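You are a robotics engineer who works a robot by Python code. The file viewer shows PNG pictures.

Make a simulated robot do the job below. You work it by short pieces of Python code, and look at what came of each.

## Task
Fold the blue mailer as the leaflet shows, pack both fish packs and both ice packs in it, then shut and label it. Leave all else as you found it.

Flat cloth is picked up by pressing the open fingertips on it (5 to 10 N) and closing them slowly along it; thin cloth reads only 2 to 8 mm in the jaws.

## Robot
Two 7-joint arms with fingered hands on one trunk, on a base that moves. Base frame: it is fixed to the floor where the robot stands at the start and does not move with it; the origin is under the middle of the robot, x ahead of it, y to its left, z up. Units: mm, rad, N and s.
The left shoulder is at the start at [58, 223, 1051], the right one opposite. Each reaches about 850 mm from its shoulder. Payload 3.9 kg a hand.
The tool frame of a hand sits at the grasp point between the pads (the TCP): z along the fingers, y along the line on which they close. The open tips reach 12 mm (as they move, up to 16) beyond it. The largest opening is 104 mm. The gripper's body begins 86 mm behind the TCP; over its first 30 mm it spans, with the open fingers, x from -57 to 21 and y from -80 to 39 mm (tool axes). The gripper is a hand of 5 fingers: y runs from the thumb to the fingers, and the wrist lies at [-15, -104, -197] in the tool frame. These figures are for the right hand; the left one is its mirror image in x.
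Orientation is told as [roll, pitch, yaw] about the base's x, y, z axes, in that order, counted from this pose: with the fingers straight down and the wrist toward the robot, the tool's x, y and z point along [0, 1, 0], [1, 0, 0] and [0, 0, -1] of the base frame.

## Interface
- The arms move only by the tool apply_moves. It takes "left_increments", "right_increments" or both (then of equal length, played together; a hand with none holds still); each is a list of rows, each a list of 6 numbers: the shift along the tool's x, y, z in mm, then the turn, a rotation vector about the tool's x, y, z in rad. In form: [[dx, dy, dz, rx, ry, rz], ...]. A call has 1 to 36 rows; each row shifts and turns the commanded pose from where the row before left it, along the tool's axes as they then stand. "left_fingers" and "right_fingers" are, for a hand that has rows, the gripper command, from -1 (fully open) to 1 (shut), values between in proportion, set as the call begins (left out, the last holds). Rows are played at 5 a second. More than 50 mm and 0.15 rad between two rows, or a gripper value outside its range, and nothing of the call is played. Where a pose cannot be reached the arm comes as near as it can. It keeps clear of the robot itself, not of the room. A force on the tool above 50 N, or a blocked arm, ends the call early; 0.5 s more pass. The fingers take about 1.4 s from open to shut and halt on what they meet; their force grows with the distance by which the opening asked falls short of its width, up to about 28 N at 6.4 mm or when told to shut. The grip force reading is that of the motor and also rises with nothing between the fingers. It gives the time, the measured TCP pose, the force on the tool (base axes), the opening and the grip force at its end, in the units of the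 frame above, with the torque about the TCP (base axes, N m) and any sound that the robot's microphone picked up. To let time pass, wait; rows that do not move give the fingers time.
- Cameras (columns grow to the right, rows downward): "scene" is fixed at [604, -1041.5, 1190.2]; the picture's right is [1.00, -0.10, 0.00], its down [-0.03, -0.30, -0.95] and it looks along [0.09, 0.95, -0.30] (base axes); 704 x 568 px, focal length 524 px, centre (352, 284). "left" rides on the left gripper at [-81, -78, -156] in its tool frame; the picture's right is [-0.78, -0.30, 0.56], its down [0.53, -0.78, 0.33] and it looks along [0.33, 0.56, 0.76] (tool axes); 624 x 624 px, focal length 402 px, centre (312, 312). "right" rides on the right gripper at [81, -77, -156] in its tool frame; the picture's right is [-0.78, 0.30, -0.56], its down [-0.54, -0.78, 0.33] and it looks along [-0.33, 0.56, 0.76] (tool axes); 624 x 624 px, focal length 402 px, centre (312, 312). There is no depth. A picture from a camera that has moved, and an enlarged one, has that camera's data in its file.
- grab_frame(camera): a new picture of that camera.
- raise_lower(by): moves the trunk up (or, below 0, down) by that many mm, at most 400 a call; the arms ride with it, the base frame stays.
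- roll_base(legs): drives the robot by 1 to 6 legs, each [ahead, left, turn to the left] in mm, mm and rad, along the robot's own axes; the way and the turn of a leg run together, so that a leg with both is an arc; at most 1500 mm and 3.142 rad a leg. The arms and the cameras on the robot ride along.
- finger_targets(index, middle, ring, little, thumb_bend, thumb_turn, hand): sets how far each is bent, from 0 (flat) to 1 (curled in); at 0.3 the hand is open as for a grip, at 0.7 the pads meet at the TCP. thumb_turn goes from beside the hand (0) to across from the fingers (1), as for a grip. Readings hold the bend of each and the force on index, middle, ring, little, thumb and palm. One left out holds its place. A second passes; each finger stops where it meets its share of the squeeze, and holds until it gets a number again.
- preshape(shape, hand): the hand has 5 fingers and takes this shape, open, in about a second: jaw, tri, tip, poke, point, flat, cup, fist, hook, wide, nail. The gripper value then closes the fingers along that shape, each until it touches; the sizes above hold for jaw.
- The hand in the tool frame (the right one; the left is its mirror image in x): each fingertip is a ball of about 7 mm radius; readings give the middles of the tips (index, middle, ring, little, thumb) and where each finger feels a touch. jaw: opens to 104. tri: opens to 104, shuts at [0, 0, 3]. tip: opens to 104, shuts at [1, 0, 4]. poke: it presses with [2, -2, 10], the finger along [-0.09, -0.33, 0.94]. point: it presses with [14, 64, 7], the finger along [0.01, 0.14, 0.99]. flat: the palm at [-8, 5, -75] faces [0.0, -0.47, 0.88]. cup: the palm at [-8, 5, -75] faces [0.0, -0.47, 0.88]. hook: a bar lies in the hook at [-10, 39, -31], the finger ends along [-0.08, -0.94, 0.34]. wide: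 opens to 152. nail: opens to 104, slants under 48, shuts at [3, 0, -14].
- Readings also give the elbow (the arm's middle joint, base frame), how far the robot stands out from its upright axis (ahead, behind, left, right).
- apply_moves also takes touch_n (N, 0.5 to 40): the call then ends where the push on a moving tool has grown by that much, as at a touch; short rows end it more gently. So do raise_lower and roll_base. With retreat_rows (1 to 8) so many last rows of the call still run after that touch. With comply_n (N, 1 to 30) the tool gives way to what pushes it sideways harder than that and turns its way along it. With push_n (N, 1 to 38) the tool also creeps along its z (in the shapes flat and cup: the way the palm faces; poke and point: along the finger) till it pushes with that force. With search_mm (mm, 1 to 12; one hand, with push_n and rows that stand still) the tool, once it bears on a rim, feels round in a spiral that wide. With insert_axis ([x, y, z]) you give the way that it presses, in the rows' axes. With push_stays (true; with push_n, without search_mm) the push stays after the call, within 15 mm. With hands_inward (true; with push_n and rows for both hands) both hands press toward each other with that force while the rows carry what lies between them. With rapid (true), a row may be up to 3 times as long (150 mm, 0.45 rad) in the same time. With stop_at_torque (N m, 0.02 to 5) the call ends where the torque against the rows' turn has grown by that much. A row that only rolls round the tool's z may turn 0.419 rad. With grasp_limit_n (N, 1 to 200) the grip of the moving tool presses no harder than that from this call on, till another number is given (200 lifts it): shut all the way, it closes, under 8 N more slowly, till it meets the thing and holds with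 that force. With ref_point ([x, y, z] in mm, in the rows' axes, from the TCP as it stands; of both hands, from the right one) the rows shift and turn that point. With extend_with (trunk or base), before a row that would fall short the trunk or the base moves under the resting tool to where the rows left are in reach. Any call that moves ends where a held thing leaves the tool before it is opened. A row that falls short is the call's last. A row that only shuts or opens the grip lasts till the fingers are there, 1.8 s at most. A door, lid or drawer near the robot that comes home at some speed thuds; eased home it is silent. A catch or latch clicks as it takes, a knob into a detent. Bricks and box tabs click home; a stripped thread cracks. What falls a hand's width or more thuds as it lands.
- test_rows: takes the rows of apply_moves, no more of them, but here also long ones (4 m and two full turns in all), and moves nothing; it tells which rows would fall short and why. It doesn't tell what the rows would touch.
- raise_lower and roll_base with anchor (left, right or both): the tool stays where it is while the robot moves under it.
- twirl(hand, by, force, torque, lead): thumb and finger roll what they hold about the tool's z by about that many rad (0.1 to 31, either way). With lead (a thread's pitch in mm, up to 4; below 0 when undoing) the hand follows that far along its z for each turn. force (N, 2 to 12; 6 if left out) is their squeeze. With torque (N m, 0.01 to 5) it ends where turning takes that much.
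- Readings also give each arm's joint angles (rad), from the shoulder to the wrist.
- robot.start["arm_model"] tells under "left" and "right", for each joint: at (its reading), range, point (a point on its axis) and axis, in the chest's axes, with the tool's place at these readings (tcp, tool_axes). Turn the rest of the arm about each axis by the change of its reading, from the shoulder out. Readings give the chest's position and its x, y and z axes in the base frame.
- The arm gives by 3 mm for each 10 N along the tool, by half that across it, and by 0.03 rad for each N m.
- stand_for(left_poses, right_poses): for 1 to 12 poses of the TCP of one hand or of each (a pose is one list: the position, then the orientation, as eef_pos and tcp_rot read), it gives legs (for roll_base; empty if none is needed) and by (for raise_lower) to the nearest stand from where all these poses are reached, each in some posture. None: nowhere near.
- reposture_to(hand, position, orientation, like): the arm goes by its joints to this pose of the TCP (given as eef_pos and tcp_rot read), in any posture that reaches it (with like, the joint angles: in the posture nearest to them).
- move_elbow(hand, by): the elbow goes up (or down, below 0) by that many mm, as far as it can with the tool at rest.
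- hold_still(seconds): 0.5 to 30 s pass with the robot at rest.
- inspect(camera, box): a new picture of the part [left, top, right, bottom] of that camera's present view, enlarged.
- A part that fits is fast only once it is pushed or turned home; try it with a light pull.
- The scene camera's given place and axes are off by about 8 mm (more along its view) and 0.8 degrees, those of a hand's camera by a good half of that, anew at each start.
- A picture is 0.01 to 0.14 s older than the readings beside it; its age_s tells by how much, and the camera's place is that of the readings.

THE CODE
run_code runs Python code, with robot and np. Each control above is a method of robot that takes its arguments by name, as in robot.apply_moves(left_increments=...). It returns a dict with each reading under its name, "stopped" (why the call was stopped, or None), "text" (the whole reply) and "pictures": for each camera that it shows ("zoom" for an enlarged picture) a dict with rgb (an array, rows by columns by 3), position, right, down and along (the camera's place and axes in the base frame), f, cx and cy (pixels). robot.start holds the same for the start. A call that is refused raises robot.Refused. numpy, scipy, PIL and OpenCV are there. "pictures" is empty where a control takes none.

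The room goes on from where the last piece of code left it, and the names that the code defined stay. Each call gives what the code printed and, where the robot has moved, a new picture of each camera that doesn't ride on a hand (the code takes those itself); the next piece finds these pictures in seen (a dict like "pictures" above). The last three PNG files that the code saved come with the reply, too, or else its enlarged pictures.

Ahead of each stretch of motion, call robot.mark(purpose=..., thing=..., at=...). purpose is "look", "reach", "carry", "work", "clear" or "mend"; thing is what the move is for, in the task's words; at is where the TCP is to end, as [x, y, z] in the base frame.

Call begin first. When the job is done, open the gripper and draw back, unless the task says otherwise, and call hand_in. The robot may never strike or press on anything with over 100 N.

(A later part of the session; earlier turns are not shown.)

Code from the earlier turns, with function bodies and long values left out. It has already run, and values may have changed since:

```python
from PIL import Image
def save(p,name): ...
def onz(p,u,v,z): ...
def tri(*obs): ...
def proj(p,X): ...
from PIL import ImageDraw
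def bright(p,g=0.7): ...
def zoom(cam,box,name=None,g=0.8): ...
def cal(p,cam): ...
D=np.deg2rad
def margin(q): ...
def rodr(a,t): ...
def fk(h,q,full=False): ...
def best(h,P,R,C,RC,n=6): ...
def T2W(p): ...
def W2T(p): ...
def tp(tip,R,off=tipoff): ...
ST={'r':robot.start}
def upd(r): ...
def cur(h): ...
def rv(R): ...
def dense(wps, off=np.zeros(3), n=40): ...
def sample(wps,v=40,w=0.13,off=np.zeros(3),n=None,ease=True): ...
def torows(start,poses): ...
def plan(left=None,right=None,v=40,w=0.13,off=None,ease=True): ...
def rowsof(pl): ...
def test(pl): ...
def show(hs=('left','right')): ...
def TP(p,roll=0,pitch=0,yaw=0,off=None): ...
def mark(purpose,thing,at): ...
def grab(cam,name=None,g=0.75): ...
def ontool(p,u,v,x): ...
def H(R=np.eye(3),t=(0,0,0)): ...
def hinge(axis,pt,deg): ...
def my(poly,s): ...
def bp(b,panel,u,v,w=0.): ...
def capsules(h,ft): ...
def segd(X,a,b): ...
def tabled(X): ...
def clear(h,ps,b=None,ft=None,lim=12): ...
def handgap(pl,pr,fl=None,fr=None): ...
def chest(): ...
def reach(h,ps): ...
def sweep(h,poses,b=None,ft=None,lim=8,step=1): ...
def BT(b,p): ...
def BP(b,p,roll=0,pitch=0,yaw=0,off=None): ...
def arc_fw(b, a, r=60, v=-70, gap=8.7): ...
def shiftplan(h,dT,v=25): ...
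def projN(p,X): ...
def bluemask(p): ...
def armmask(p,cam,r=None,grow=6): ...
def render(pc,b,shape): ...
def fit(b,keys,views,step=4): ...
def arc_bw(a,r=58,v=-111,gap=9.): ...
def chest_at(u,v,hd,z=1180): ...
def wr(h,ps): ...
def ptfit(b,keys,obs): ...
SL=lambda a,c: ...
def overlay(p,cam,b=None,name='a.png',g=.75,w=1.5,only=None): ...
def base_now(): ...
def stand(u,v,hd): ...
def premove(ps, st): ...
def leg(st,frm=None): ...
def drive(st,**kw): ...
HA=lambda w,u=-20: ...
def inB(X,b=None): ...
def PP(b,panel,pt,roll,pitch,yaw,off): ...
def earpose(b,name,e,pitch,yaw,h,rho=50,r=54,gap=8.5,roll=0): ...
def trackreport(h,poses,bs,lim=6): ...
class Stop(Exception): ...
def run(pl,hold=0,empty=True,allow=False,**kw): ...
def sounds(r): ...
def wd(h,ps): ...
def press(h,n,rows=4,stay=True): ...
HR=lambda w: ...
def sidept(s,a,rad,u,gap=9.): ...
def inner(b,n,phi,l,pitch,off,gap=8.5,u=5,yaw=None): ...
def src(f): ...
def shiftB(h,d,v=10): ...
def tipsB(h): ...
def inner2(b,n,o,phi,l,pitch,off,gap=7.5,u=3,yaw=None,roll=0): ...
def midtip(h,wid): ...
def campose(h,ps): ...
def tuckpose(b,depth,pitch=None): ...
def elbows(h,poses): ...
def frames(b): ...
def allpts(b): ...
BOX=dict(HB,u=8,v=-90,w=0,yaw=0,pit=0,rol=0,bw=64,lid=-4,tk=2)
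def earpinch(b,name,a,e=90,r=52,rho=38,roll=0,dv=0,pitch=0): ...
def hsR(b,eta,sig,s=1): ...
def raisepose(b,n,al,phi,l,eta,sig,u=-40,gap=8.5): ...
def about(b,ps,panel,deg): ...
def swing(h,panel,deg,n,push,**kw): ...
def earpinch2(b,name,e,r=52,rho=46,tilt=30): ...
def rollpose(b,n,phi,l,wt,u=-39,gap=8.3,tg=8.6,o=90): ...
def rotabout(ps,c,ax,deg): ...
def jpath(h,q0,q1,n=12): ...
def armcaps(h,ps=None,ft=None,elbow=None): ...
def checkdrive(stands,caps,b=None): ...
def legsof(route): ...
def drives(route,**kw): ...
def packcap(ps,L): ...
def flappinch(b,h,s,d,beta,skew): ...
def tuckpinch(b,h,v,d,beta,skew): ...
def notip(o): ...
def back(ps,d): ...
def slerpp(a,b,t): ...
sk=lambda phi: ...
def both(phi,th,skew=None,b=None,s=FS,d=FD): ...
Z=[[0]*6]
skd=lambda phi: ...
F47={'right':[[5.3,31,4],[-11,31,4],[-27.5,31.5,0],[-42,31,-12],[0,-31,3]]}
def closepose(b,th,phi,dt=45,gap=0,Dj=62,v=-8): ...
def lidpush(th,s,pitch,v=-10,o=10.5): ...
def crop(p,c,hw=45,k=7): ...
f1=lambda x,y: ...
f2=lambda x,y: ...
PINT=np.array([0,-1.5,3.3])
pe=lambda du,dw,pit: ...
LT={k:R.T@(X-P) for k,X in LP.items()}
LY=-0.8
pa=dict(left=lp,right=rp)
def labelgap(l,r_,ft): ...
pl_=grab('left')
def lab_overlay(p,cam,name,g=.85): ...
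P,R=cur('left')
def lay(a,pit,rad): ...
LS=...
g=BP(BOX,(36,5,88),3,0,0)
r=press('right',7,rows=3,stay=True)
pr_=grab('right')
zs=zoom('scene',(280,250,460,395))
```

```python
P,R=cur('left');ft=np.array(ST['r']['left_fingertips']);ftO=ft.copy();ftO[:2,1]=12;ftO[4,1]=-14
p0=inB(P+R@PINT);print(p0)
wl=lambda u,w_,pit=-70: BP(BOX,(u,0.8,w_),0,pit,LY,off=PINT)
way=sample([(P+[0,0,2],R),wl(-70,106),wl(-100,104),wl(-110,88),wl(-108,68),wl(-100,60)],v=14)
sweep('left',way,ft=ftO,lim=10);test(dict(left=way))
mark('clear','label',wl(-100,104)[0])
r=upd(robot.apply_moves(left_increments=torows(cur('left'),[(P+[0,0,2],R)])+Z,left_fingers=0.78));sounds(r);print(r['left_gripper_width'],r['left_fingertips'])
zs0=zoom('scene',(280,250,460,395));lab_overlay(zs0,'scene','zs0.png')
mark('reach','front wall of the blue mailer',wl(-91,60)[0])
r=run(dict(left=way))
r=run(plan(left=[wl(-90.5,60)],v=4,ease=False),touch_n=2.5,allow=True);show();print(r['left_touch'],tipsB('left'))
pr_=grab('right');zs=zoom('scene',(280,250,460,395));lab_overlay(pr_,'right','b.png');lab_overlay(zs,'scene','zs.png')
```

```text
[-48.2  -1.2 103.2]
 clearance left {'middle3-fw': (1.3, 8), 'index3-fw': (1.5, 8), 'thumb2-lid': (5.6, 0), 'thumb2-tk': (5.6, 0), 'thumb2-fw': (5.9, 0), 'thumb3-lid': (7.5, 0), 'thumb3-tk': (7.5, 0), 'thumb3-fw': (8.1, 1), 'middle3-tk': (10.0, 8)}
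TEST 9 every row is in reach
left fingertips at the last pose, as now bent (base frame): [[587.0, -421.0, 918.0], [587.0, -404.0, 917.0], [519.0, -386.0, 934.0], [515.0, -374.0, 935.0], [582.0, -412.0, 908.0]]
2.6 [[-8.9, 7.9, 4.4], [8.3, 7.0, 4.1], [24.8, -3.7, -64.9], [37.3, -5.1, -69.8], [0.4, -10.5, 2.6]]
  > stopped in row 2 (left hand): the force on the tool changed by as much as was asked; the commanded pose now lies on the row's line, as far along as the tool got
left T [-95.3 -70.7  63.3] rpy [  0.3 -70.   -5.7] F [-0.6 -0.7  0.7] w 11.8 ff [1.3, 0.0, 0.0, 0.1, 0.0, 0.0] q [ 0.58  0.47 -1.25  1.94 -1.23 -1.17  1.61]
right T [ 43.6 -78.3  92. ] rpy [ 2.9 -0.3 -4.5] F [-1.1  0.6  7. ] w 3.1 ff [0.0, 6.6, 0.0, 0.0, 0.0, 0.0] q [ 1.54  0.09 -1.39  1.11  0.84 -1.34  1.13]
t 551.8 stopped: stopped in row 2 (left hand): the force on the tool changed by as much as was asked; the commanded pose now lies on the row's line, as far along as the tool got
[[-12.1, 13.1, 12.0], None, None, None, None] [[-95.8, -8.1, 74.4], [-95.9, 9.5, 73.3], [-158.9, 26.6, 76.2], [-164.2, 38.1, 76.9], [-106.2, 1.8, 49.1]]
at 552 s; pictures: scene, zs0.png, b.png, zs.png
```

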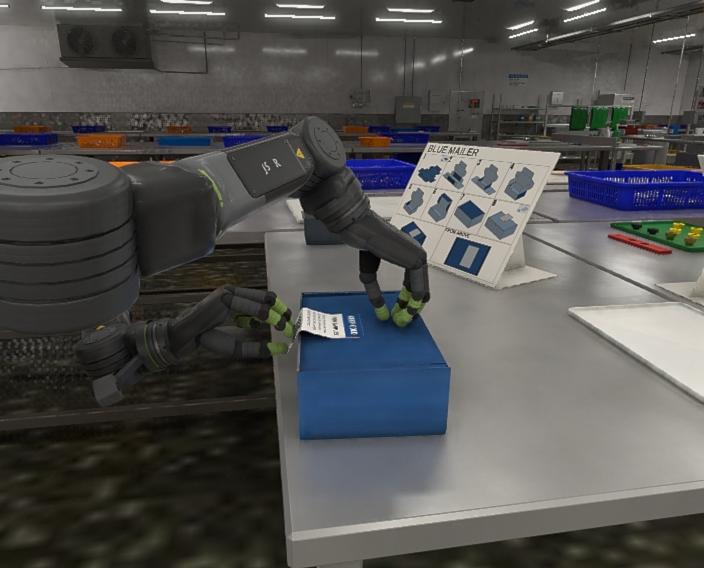

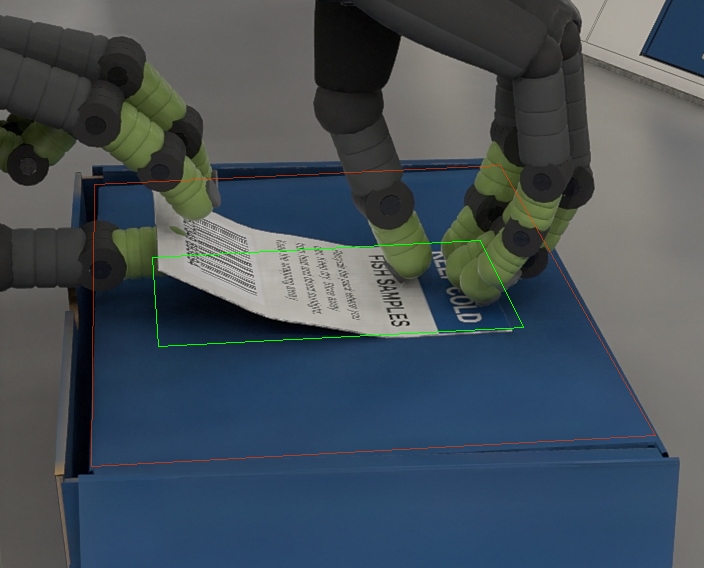

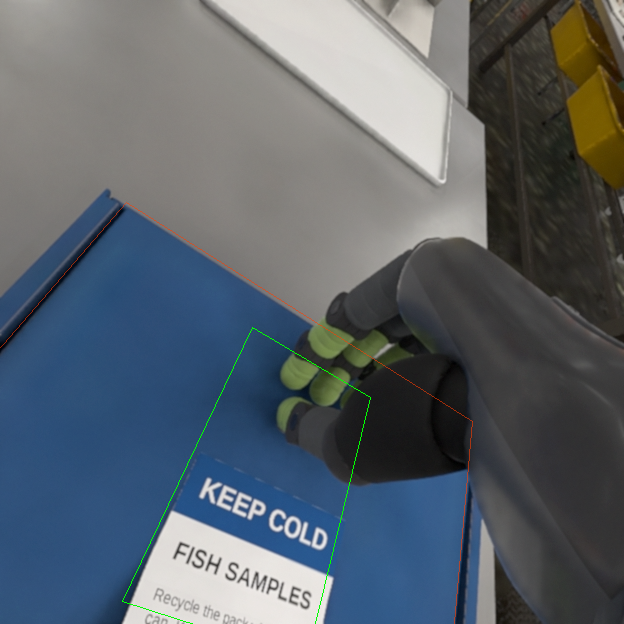

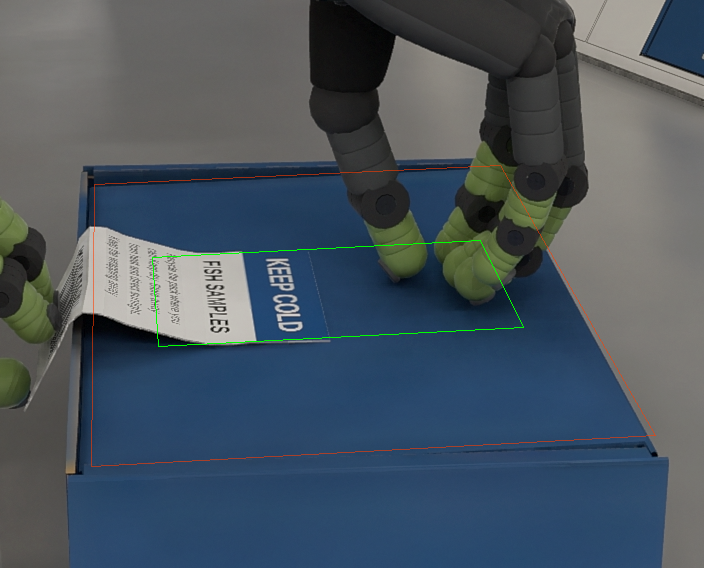

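```python
pl_=grab('left','l.png')
zs=zoom('scene',(258,285,338,365));save(bright(zs,.9),'zs.png')
zl=zoom('left',(250,290,480,520));save(bright(zl,.7),'zl.png')
print(ST['r']['text'][:1500])
```

```text
clock: 551.8
left_eef_pos: [580.2, -412.4, 916.5]
left_tcp_rot: [0.006, -1.222, -0.025]
left_wrist_force: [-0.5, -0.7, 0.7]
left_wrist_torque: [0.02, 0.0, 0.04]
left_gripper_width: 11.8
left_finger_force: 0.0
left_shape: tri
left_bend: [0.65, 0.66, 0.95, 0.96, 0.65, 1.0]
left_finger forces: [1.3, 0.0, 0.0, 0.1, 0.0, 0.0]
left_fingertips: [[-9.1, 13.3, 4.1], [8.5, 12.1, 4.2], [24.7, -6.8, -56.3], [36.1, -8.0, -61.6], [0.6, -14.1, 2.8]]
left_touch: [[-12.1, 13.1, 12.0], -, -, -, -]
left_joint angles: [0.581, 0.466, -1.246, 1.936, -1.227, -1.171, 1.609]
left_elbow: [237.0, -117.4, 879.4]
right_eef_pos: [719.3, -409.6, 945.2]
right_tcp_rot: [0.05, -0.006, -0.004]
right_wrist_force: [-1.1, 0.5, 7.0]
right_still pressing with: 7
right_wrist_torque: [-0.09, 0.01, -0.02]
right_gripper_width: 3.1
right_finger_force: 0.1
right_shape: jaw
right_bend: [0.68, 0.69, 0.69, 0.68, 0.69, 1.0]
right_finger forces: [0.0, 6.6, 0.0, 0.0, 0.0, 0.0]
right_fingertips: [[6.3, 9.1, 4.1], [-10.2, 9.5, 3.4], [-26.9, 9.8, -0.5], [-42.8, 10.8, -12.5], [0.3, -10.2, 2.8]]
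right_touch: [-, [-15.1, 5.9, 10.7], -, -, -]
right_joint angles: [1.539, 0.087, -1.386, 1.108, 0.845, -1.339, 1.131]
right_elbow: [453.0, -691.2, 1108.7]
left joints allow a turn about the tool's z of: [3.491, -1.396]
trunk travel left (down, up): [-257.0, 135.0]
robot x, y, heading: [83.1, -483.9, 0.067]
stands out: [692.0, 391.0, 423.0, 304.0]
chest position: [71.2, -482.7, 1140.9]
chest axes: [[0.9952, 0.0714, -0.0675], [-0.0716, 0.9974
at 552 s; pictures: l.png, zs.png, zl.png
```

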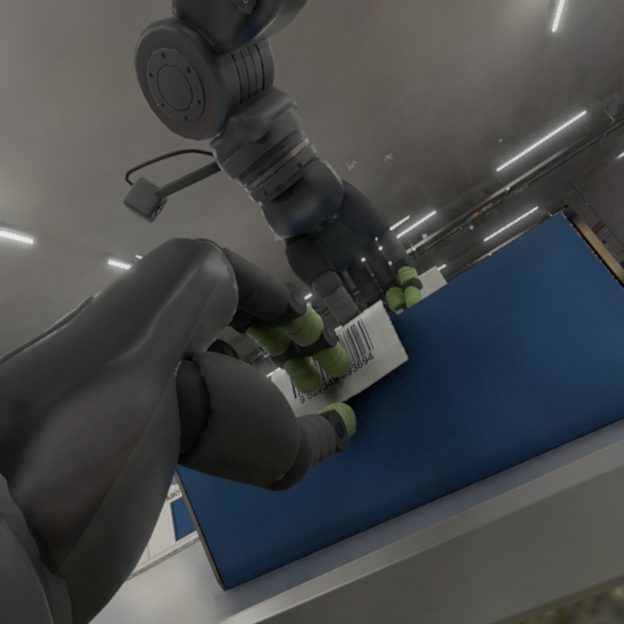

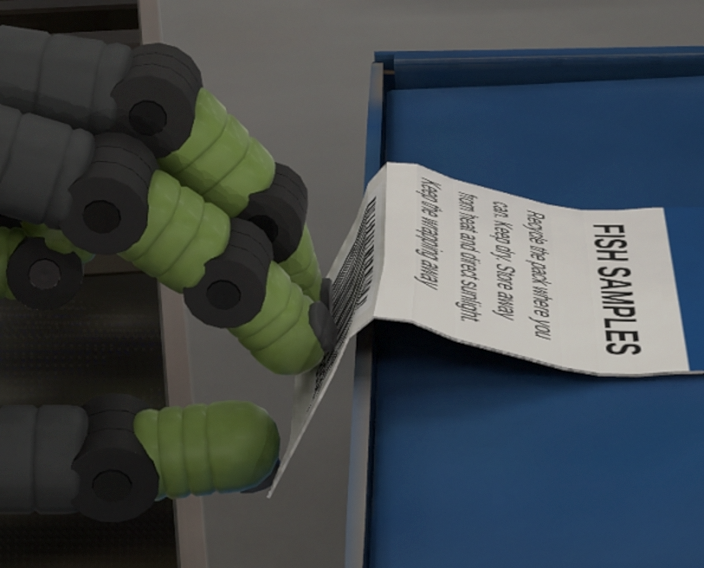

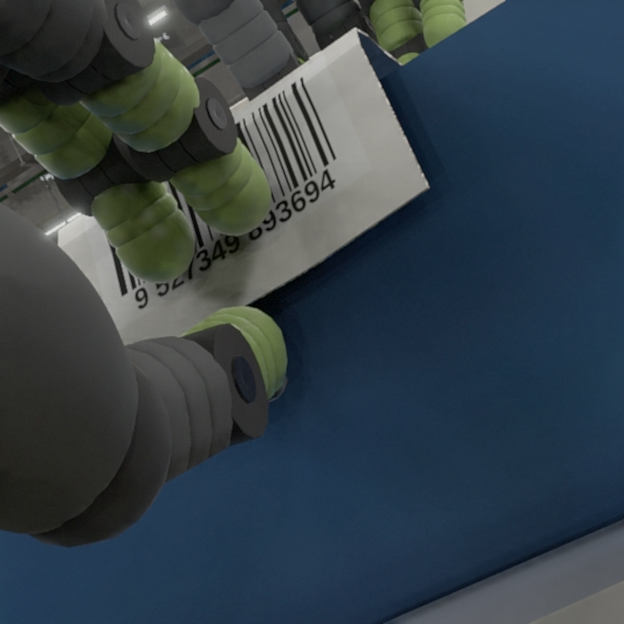

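```python
BOX.update(u=5.6)
A1=BP(BOX,(-134,0.8,76),0,-80,LY,off=PINT)
lp=sample([cur('left'),BP(BOX,(-118,0.8,65),0,-73,LY,off=PINT),A1],v=8)
rp=sample([cur('right'),BP(BOX,(50,4,145),3,0,0)],n=len(lp));pa=dict(left=lp,right=rp);test(pa)
print(clear('left',A1,lim=20,ft=F47['left']))
mark('mend','label',A1[0])
r=run(pa,left_fingers=0.45);show()
pr_=grab('right');pl_=grab('left','l.png');zs=zoom('scene',(250,250,450,411));lab_overlay(zs,'scene','zs.png');lab_overlay(pr_,'right','b.png')
```

```text
TEST 6 every row is in reach
left fingertips at the last pose, as now bent (base frame): [[552.0, -422.0, 943.0], [552.0, -404.0, 942.0], [490.0, -387.0, 933.0], [484.0, -376.0, 933.0], [547.0, -413.0, 916.0]]
right fingertips at the last pose, as now bent (base frame): [[742.0, -405.0, 990.0], [742.0, -422.0, 989.0], [743.0, -438.0, 992.0], [744.0, -455.0, 1003.0], [723.0, -411.0, 991.0]]
{}
left T [-129.   -69.2   77.6] rpy [ -1.9 -79.8  -3.5] F [0.5 0.1 0.4] w 29.3 ff [0.0, 0.0, 0.0, 0.0, 0.1, 0.0] q [ 0.52  0.48 -1.3   1.94 -1.49 -1.24  1.72]
right T [ 57.4 -81.  139.6] rpy [ 3.2  0.5 -4.7] F [ 0.4 -0.3  0.3] w 2.8 ff [0.1, 0.1, 0.0, 0.0, 0.0, 0.0] q [ 1.61  0.06 -1.32  1.01  0.9  -1.38  1.03]
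t 553.5 stopped: None
at 553 s; pictures: scene, l.png, zs.png, b.png
```

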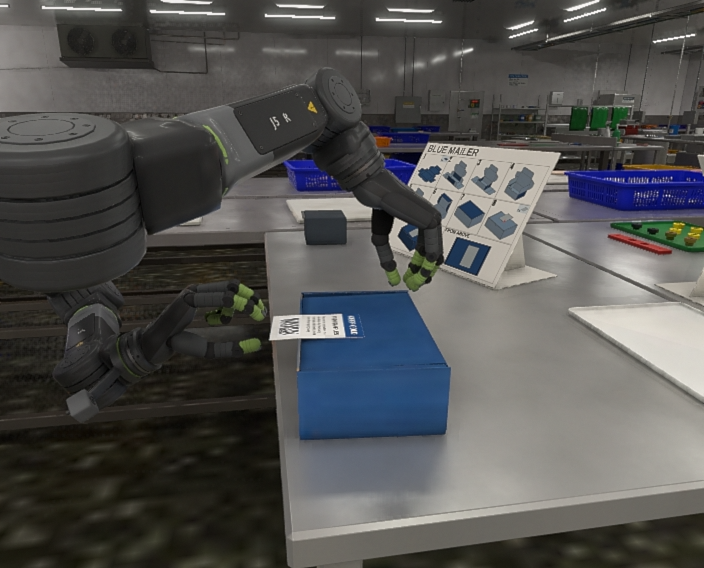

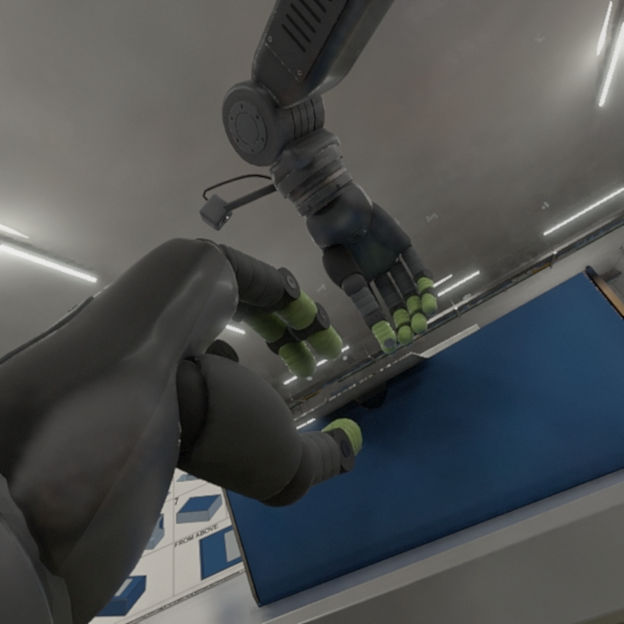

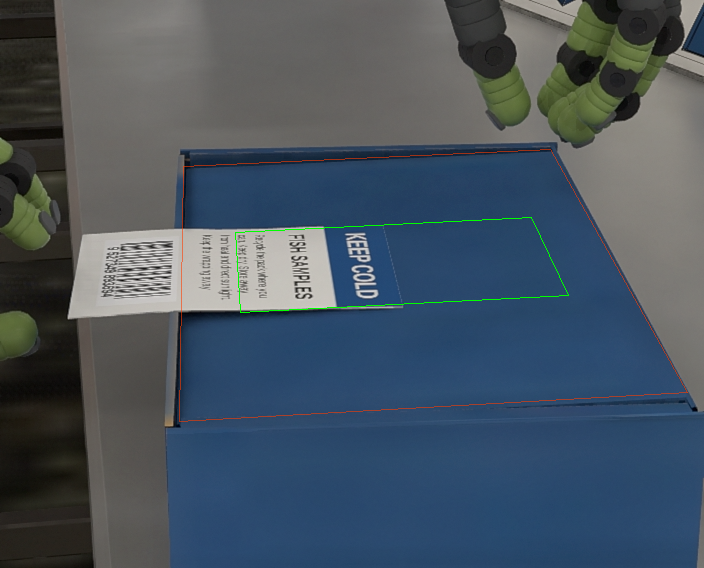

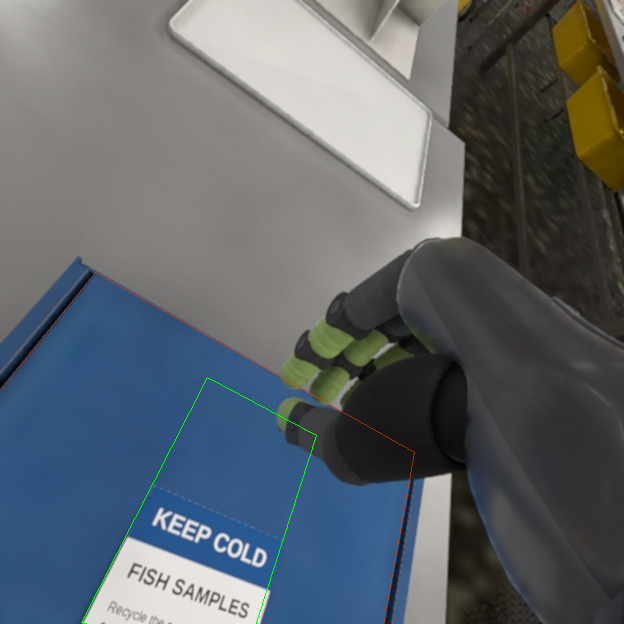

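```python
zl=zoom('left',(280,310,450,480));save(bright(zl,.6),'zl.png')
zsc=cal(zs,'scene');plc=cal(pl_,'left');prc=cal(pr_,'right')
X,e=tri((zsc,68,319),(plc,412,352));print('freeR',inB(X),e)
wz=W2T(X)[2]
print('freeL',inB(onz(zsc,82,235,X[2])))
for nm,px in (('farL',(153,485)),('farR',(282,539))): print(nm,inB(onz(prc,*px,T2W([0,0,78.8])[2])))
for nm,px in (('farL',(384,225)),('farR',(402,306))): print(nm,inB(onz(zsc,*px,T2W([0,0,78.8])[2])))
obs=[(pr_,'right','lid',(161,116,-1.5),(94,272)),(pr_,'right','lid',(161,-116,-1.5),(415,452)),(zs,'scene','lid',(317,116,-1.5),(186,166)),(zs,'scene','lid',(317,-116,-1.5),(180,423)),(zs,'scene','lid',(161,-116,-1.5),(688,398)),(zs,'scene','lid',(161,116,-1.5),(551,150)),(zs,'scene','fw',(-160.5,-124,0),(170,426)),(zs,'scene','fw',(-160.5,124,0),(181,156))]
B2=ptfit(BOX,['u','v','yaw','lid','fw'],obs)
```

```text
freeR [-114.3  -38.5   76.7] [0.4, 0.4]
freeL [-114.3   40.2   76.7]
farL [-0.9 37.6 78.8]
farR [ -0.6 -37.2  78.8]
farL [ 0.9 37.5 78.8]
farR [ -0.4 -39.5  78.8]
ptfit {'u': 5.9, 'v': -79.7, 'yaw': -4.7, 'lid': 91.7, 'fw': 91.1} [ 2. -0. -0.  1. -0.  1. -0. -1. -0. -6.  1. -1.  1.  1. -1. -1.]
at 553 s; pictures: zl.png
```

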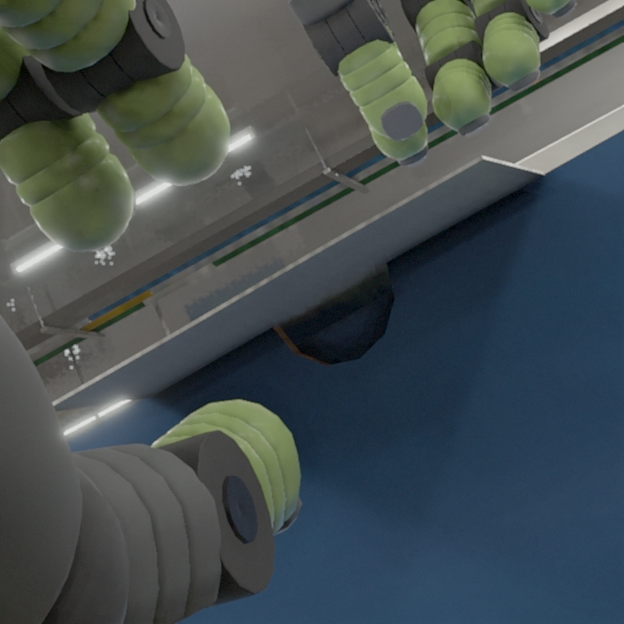

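```python
BOX.update(u=5.8,v=-79.9,yaw=-4.7,lid=91.7,fw=90.5)
wl=lambda u,w_,pit=-70,v=0.3: BP(BOX,(u,v,w_),0,pit,0,off=PINT)
G2=wl(-104.5,77.2,-80);mark('mend','label',G2[0])
r=run(plan(left=[G2],v=9),touch_n=3,allow=True);show(('left',))
assert r['stopped'] is None
r=upd(robot.apply_moves(left_increments=Z*2,left_fingers=1.0,grasp_limit_n=12));sounds(r)
if r['left_finger forces'][4]<6:
    r=upd(robot.apply_moves(left_increments=Z,left_fingers=1.0));sounds(r)
show(('left',));print(r['left_fingertips'],tipsB('left'))
assert r['left_finger forces'][4]>5
way=[wl(-104.3,81,-79),wl(-103.8,87,-77),wl(-103,93,-75),wl(-101.5,99,-73),wl(-98.5,104,-72),wl(-93,106,-71),wl(-86,106,-71)]
sweep('left',way,lim=8);mark('mend','label',wl(-45,104)[0])
r=run(dict(left=way),touch_n=5,allow=True,empty=False);show(('left',))
pr_=grab('right');zs=zoom('scene',(250,250,450,411));lab_overlay(zs,'scene','zs.png');lab_overlay(pr_,'right','b.png')
```

```text
left T [-101.2  -70.9   78.7] rpy [  0.2 -80.3  -4.9] F [ 0.2 -0.2 -0.1] w 29.3 ff [0.0, 0.0, 0.1, 0.1, 0.0, 0.0] q [ 0.56  0.45 -1.27  1.87 -1.47 -1.21  1.74]
t 555.3 stopped: None
left T [-101.3  -70.9   79.1] rpy [  0.5 -80.4  -5. ] F [0.  0.2 1.3] w 0.0 ff [3.8, 7.7, 0.0, 0.0, 8.9, 0.0] q [ 0.56  0.45 -1.27  1.87 -1.47 -1.21  1.74]
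t 557.4 stopped: None
[[-7.8, 4.2, 3.7], [8.6, 3.4, 3.8], [25.3, -7.7, -58.3], [36.4, -6.9, -66.3], [0.1, -7.2, 2.7]] [[-103.1, -7.6, 82.6], [-103.1, 8.8, 81.8], [-166.3, 25.4, 81.3], [-174.0, 36.5, 83.4], [-106.0, 0.4, 71.6]]
 clearance left {}
left T [-84.2 -73.1 108.2] rpy [  0.7 -71.   -5.5] F [ 0.6 -1.  -0.5] w 0.0 ff [4.9, 5.8, 0.1, 0.0, 10.7, 0.0] q [ 0.61  0.45 -1.17  2.01 -1.14 -1.14  1.48]
t 559.5 stopped: None
at 560 s; pictures: scene, zs.png, b.png
```

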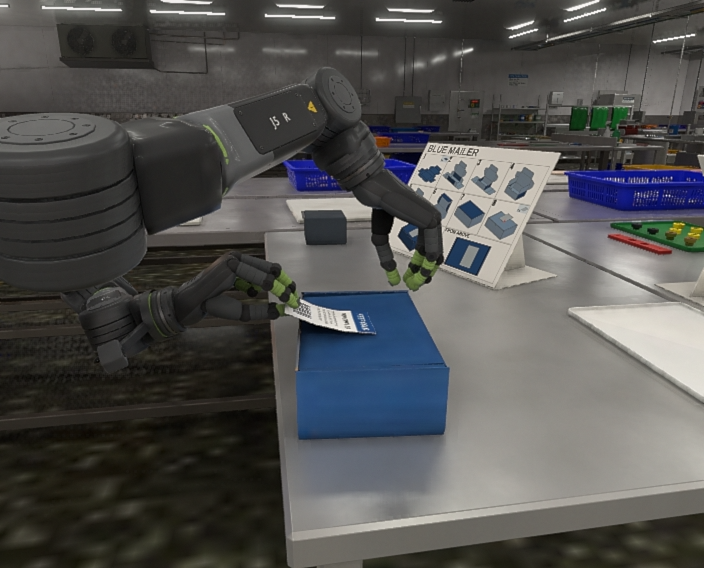

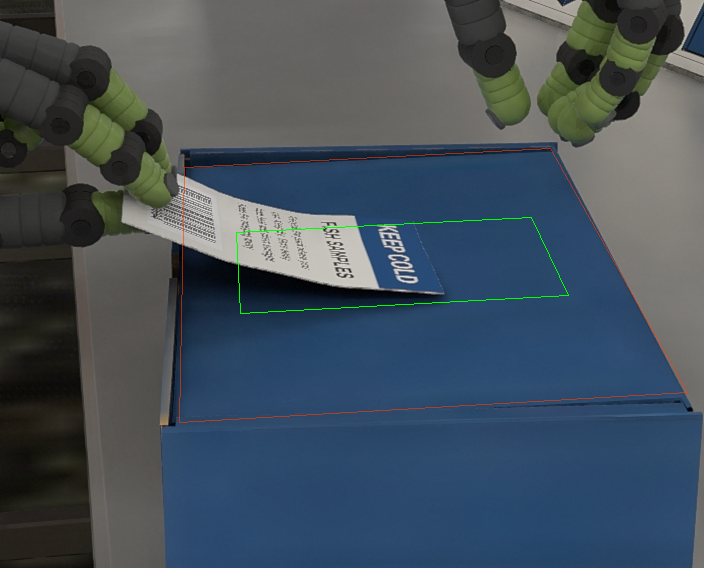

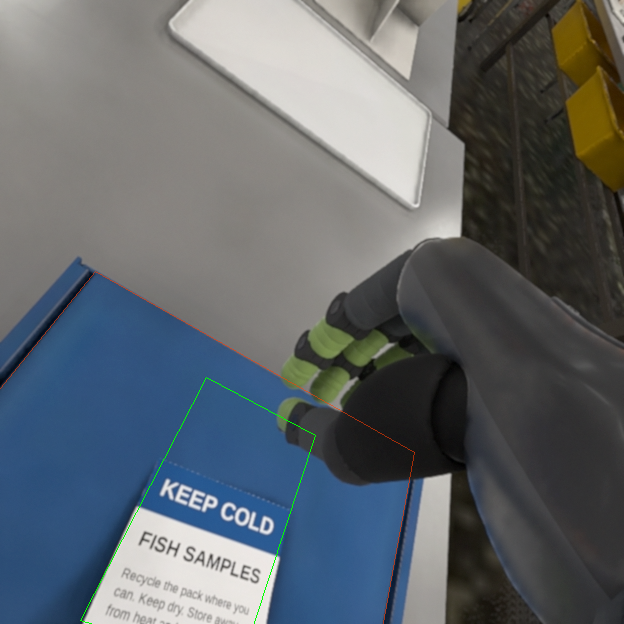

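```python
pl_=grab('left');zsc=cal(zs,'scene');prc=cal(pr_,'right')
XR,e1=tri((zsc,444,294),(prc,293,510));XL,e2=tri((zsc,415,223),(prc,164,461));print(inB(XR),e1,inB(XL),e2)
P,R=cur('left');pn=inB(P+R@PINT);fu=(inB(XR)[0]+inB(XL)[0])/2;fv=(inB(XR)[1]+inB(XL)[1])/2;print(pn,fu,fv)
du=58.5-fu;assert 38<du<50
tgt=BP(BOX,(pn[0]+du-0.8,pn[1]-fv*0.7,103),0,-70,0,off=PINT)
pl=plan(left=[BP(BOX,(pn[0]+du*.6,pn[1]-fv*0.4,106),0,-71,0,off=PINT),tgt],v=8);sweep('left',pl['left'],lim=10)
r=run(pl,touch_n=5,allow=True,empty=False);show(('left',))
pr_=grab('right');zs=zoom('scene',(280,250,460,395));lab_overlay(zs,'scene','zs.png');lab_overlay(pr_,'right','b.png')
```

```text
[ 14.1 -37.5  81.8] [0.1, 0.1] [11.5 37.6 79. ] [1.1, 1.1]
[-87.6  -0.6 105.7] 12.8 0.05000000000000071
 clearance left {}
left T [-39.3 -76.  106.7] rpy [ -0.6 -69.8  -4.1] F [-0.7 -0.3 -0.1] w 0.0 ff [5.0, 5.6, 0.1, 0.0, 10.7, 0.1] q [ 0.68  0.4  -1.13  1.87 -1.09 -1.08  1.53]
t 561.8 stopped: None
at 562 s; pictures: scene, zs.png, b.png
```

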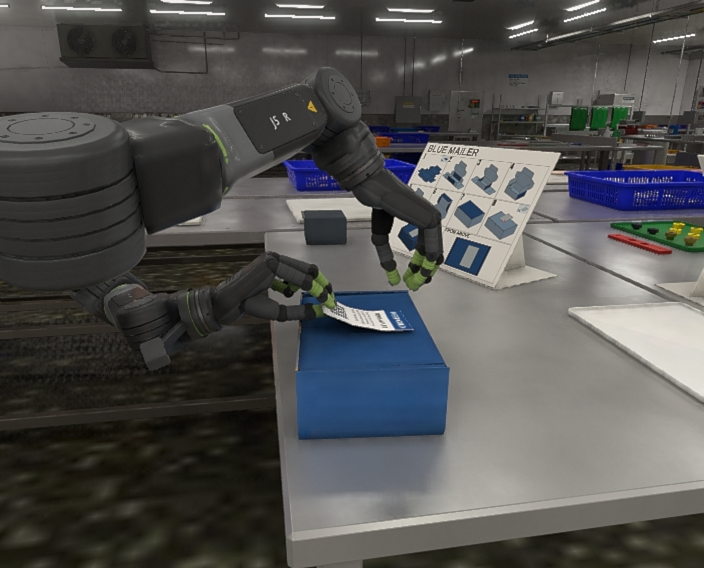

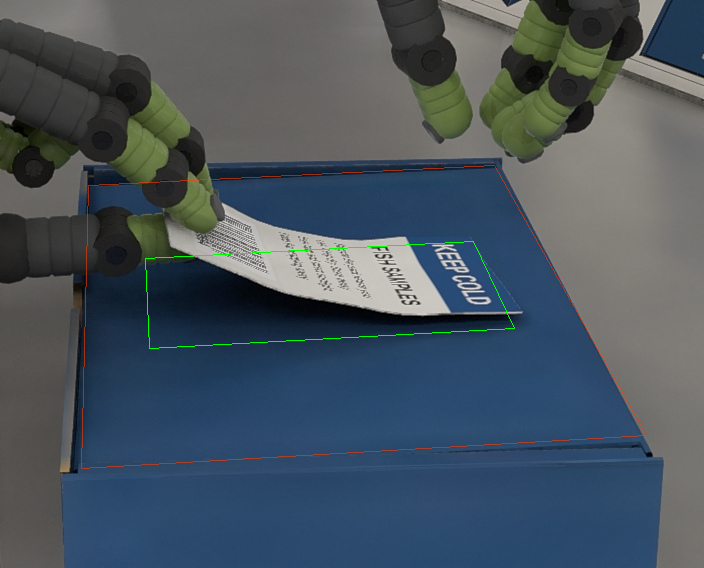

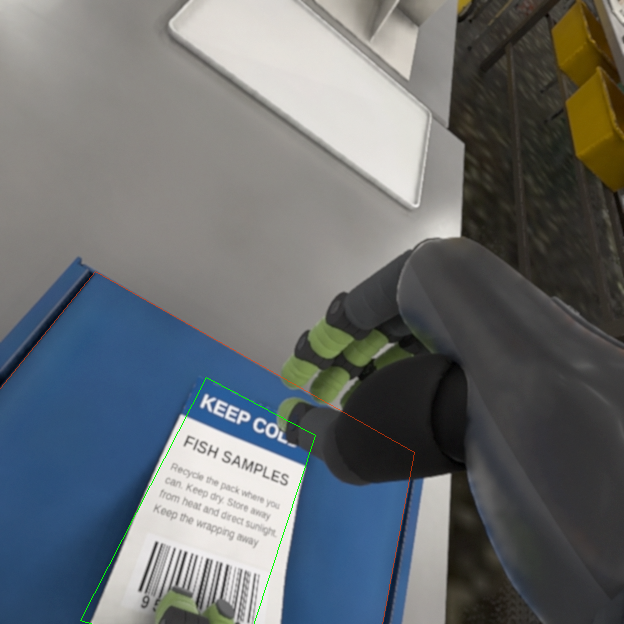

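```python
zr=zoom('right',(100,350,370,620));lab_overlay(zr,'right','zr.png',g=.9)
zl=zoom('left',(300,320,530,550));save(bright(zl,.7),'zl.png')
```

```text
at 562 s; pictures: zr.png, zl.png
```

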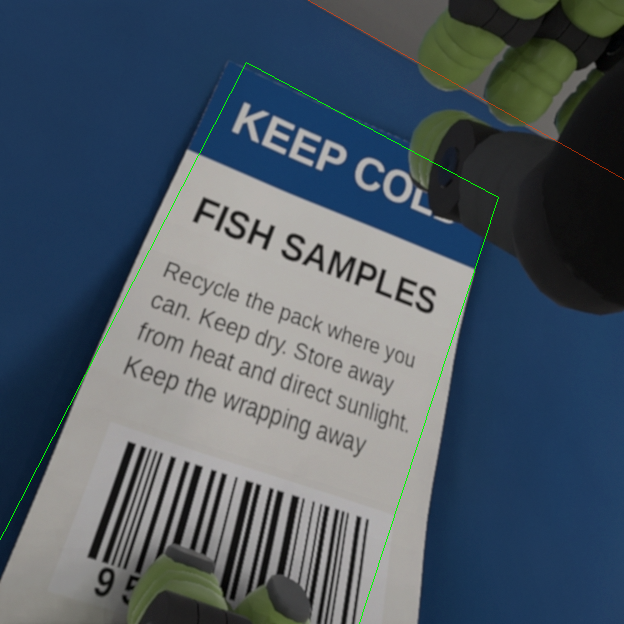

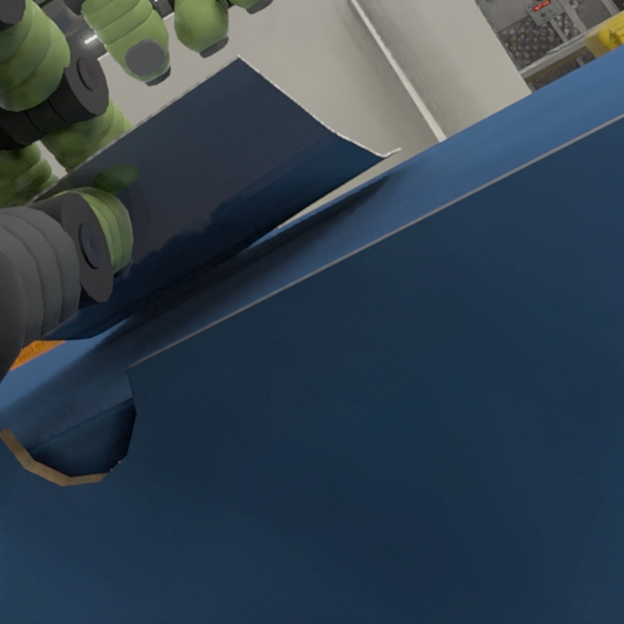

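```python
P,R=cur('left');c=P+R@PINT;Bm=frames(BOX)['base'][:3,:3]
fix=rotabout(rotabout((P,R),c,Bm[:,0],2.5),c,Bm[:,2],-2.6);fix=(fix[0]+[0,0,-1],fix[1])
g=BP(BOX,(30,5,88),2,0,0);mark('work','label',g[0])
r=run(plan(left=[fix],right=[BP(BOX,(30,5,103),2,0,0)],v=13),empty=False)
pr_=grab('right');lab_overlay(pr_,'right','b0.png')
r=run(plan(right=[g],v=4,ease=False),touch_n=4,allow=True,empty=False)
r=press('right',8,rows=3,stay=True)
show();print(r['right_touch'],tipsB('right'))
pr_=grab('right');zs=zoom('scene',(280,250,460,395));lab_overlay(pr_,'right','b.png');lab_overlay(zs,'scene','zs.png')
```

```text
> stopped in row 4 (right hand): the force on the tool changed by as much as was asked; the commanded pose now lies on the row's line, as far along as the tool got
left T [-39.6 -76.3 106.7] rpy [  7.1 -69.6 -13.8] F [-0.1  0.8  0.2] w 0.0 ff [4.6, 6.3, 0.1, 0.0, 10.7, 0.0] q [ 0.69  0.44 -1.14  1.88 -1.07 -1.03  1.52]
right T [ 37.2 -79.6  91. ] rpy [ 2.1 -0.5 -4.6] F [0.3 1.2 7.6] w 4.4 ff [1.3, 3.8, 0.0, 0.0, 2.0, 0.0] q [ 1.53  0.09 -1.39  1.14  0.83 -1.36  1.15]
t 566.0 stopped: None
[[8.1, 9.0, 12.0], [-13.3, 4.9, 11.5], None, None, [3.1, -12.8, 11.9]] [[39.9, 8.3, 88.0], [39.0, -8.4, 88.3], [41.1, -24.0, 90.6], [42.0, -40.3, 102.0], [22.2, 3.5, 87.4]]
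at 566 s; pictures: scene, b0.png, b.png, zs.png
```

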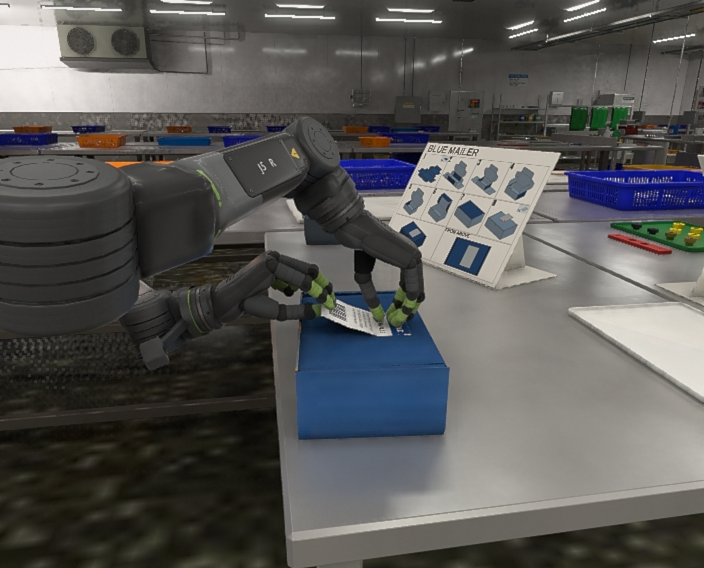

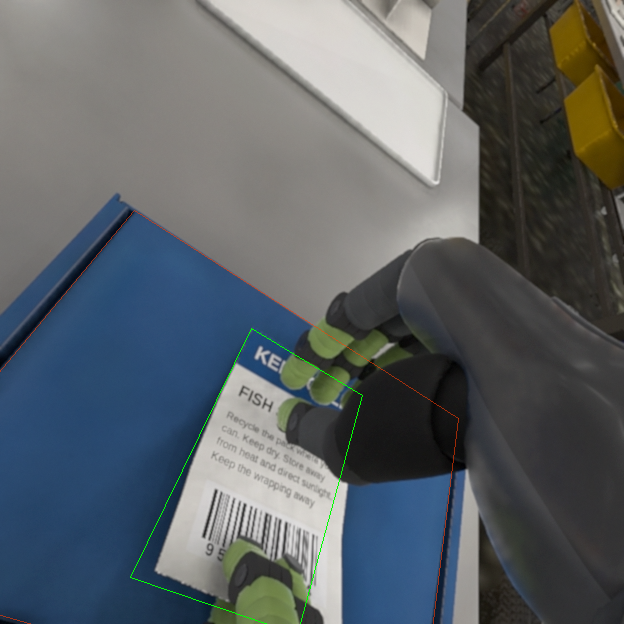

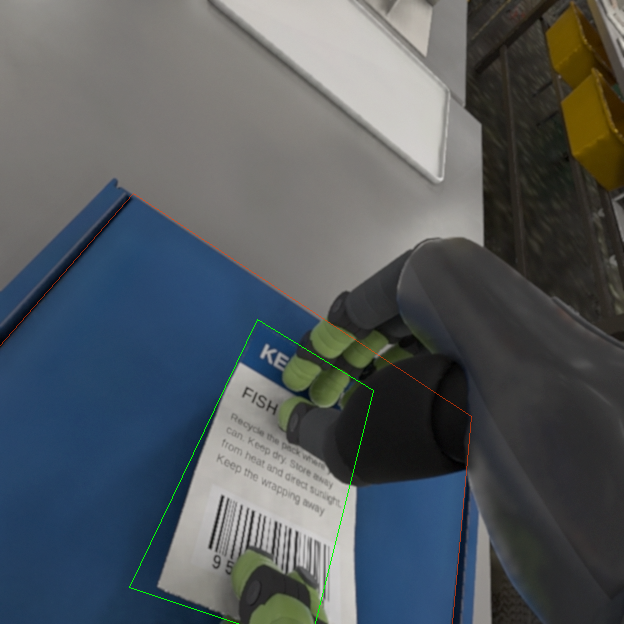

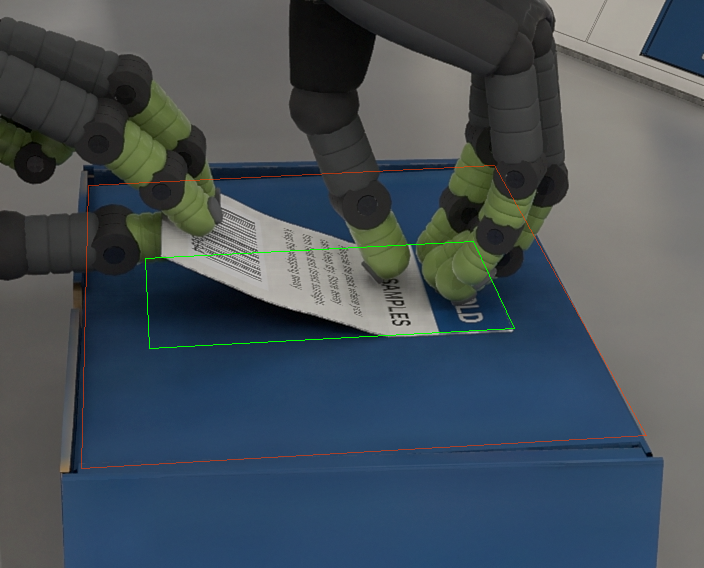

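```python
mark('clear','label',wl(-105,104)[0])
r=upd(robot.finger_targets(hand='left',index=0.54,middle=0.54));sounds(r);show(('left',));print(r['left_fingertips'],r['left_touch'])
assert r['left_fingertips'][0][1]>15 and r['left_fingertips'][1][1]>15
r=run(shiftB('left',(-22,0,-1),v=5),touch_n=3,allow=True);show();print(r['left_touch'],r['right_touch'])
pr_=grab('right');zs=zoom('scene',(280,250,460,395));lab_overlay(pr_,'right','b.png');lab_overlay(zs,'scene','zs.png')
```

```text
left T [-39.4 -76.3 106.8] rpy [  7.  -69.6 -13.7] F [ 0.2 -0.5  0. ] w 10.1 ff [0.0, 0.0, 0.1, 0.0, 1.0, 0.0] q [ 0.69  0.44 -1.14  1.88 -1.07 -1.02  1.52]
t 567.4 stopped: None
[[-8.6, 16.1, 3.1], [8.6, 18.7, 4.5], [25.0, -4.1, -65.2], [35.7, -4.5, -71.5], [0.9, -5.7, 3.1]] [None, None, None, None, [1.1, 1.6, 4.4]]
  > stopped in row 3 (left hand): the force on the tool changed by as much as was asked; the commanded pose now lies on the row's line, as far along as the tool got
left T [-40.2 -74.7 106.7] rpy [  7.  -69.6 -13.7] F [-0.6  0.   0. ] w 18.0 ff [0.0, 0.1, 0.0, 0.0, 0.7, 0.0] q [ 0.69  0.44 -1.14  1.88 -1.07 -1.02  1.52]
right T [ 37.8 -79.1  91.4] rpy [ 1.9 -0.5 -4.8] F [-0.1 -1.2  6.7] w 4.0 ff [0.3, 6.4, 0.0, 0.0, 0.7, 0.0] q [ 1.54  0.09 -1.39  1.14  0.83 -1.37  1.15]
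t 568.6 stopped: stopped in row 3 (left hand): the force on the tool changed by as much as was asked; the commanded pose now lies on the row's line, as far along as the tool got
[None, None, None, None, [-0.2, 0.6, 2.5]] [None, [-13.9, 7.1, 11.6], None, None, [3.1, -13.3, 12.5]]
at 569 s; pictures: scene, b.png, zs.png
```

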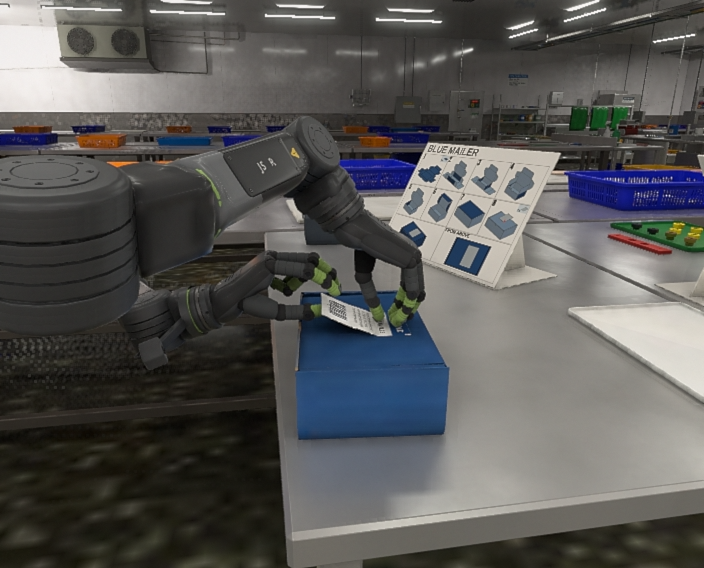

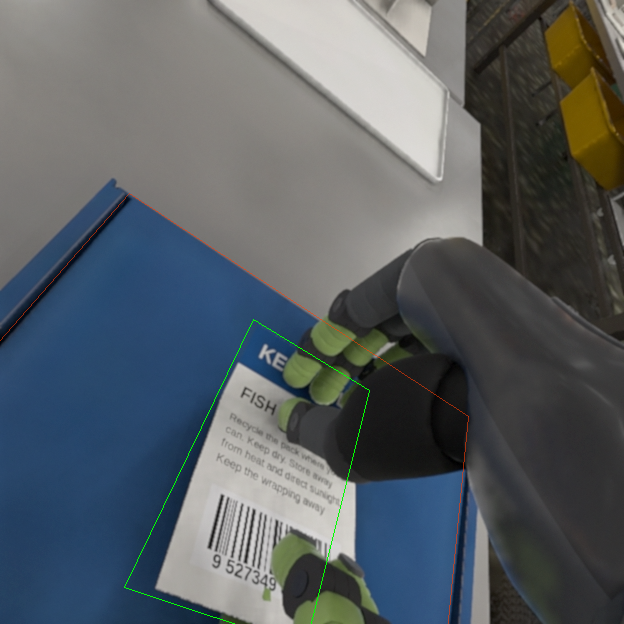

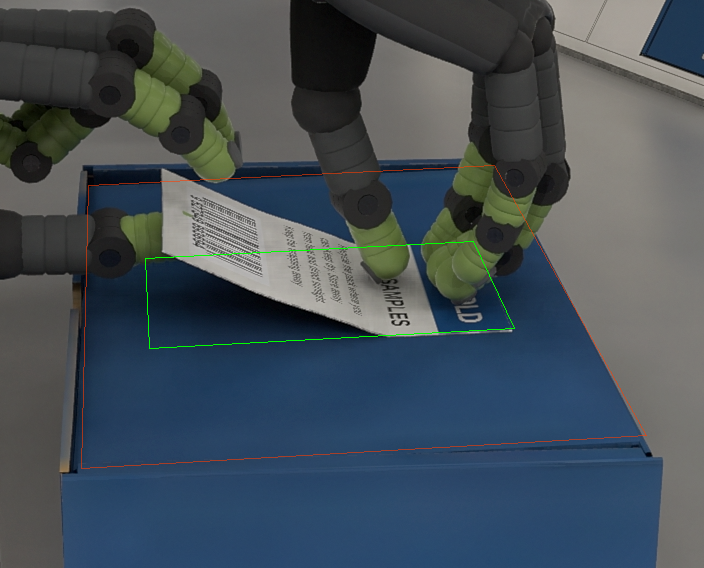

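```python
r=press('right',16,rows=3,stay=True);show(('right',))
r=run(shiftB('left',(-20,0,0),v=3),touch_n=8,allow=True);show();print(r['left_touch'],r['left_fingertips'][4],r['right_touch'])
pr_=grab('right');zs=zoom('scene',(280,250,460,395));lab_overlay(pr_,'right','b.png');lab_overlay(zs,'scene','zs.png')
```

```text
right T [ 39.1 -79.3  90.5] rpy [ 2.  -0.9 -4.9] F [ 0.4 -1.5 15.5] w 5.0 ff [3.0, 9.1, 0.0, 0.0, 2.8, 0.0] q [ 1.53  0.09 -1.39  1.14  0.82 -1.36  1.15]
t 569.5 stopped: None
  > stopped in row 6 (left hand): the force on the tool changed by as much as was asked; the commanded pose now lies on the row's line, as far along as the tool got
left T [-48.2 -75.5 105.3] rpy [  7.1 -69.6 -13.7] F [-0.6 -0.3 -0.1] w 18.8 ff [0.0, 0.0, 0.0, 0.0, 0.4, 0.1] q [ 0.67  0.44 -1.14  1.9  -1.08 -1.03  1.51]
right T [ 38.4 -78.4  92.3] rpy [ 2.  -0.8 -4.8] F [ 0.2 -1.4 14.8] w 2.6 ff [3.5, 9.4, 0.1, 0.0, 2.6, 0.0] q [ 1.53  0.09 -1.39  1.14  0.82 -1.36  1.15]
t 571.2 stopped: stopped in row 6 (left hand): the force on the tool changed by as much as was asked; the commanded pose now lies on the row's line, as far along as the tool got
[None, None, None, None, [0.9, -0.5, 3.7]] [0.5, -7.3, 3.1] [[4.4, 10.5, 12.5], [-12.9, 6.5, 11.1], None, None, [4.4, -12.6, 11.3]]
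at 571 s; pictures: scene, b.png, zs.png
```

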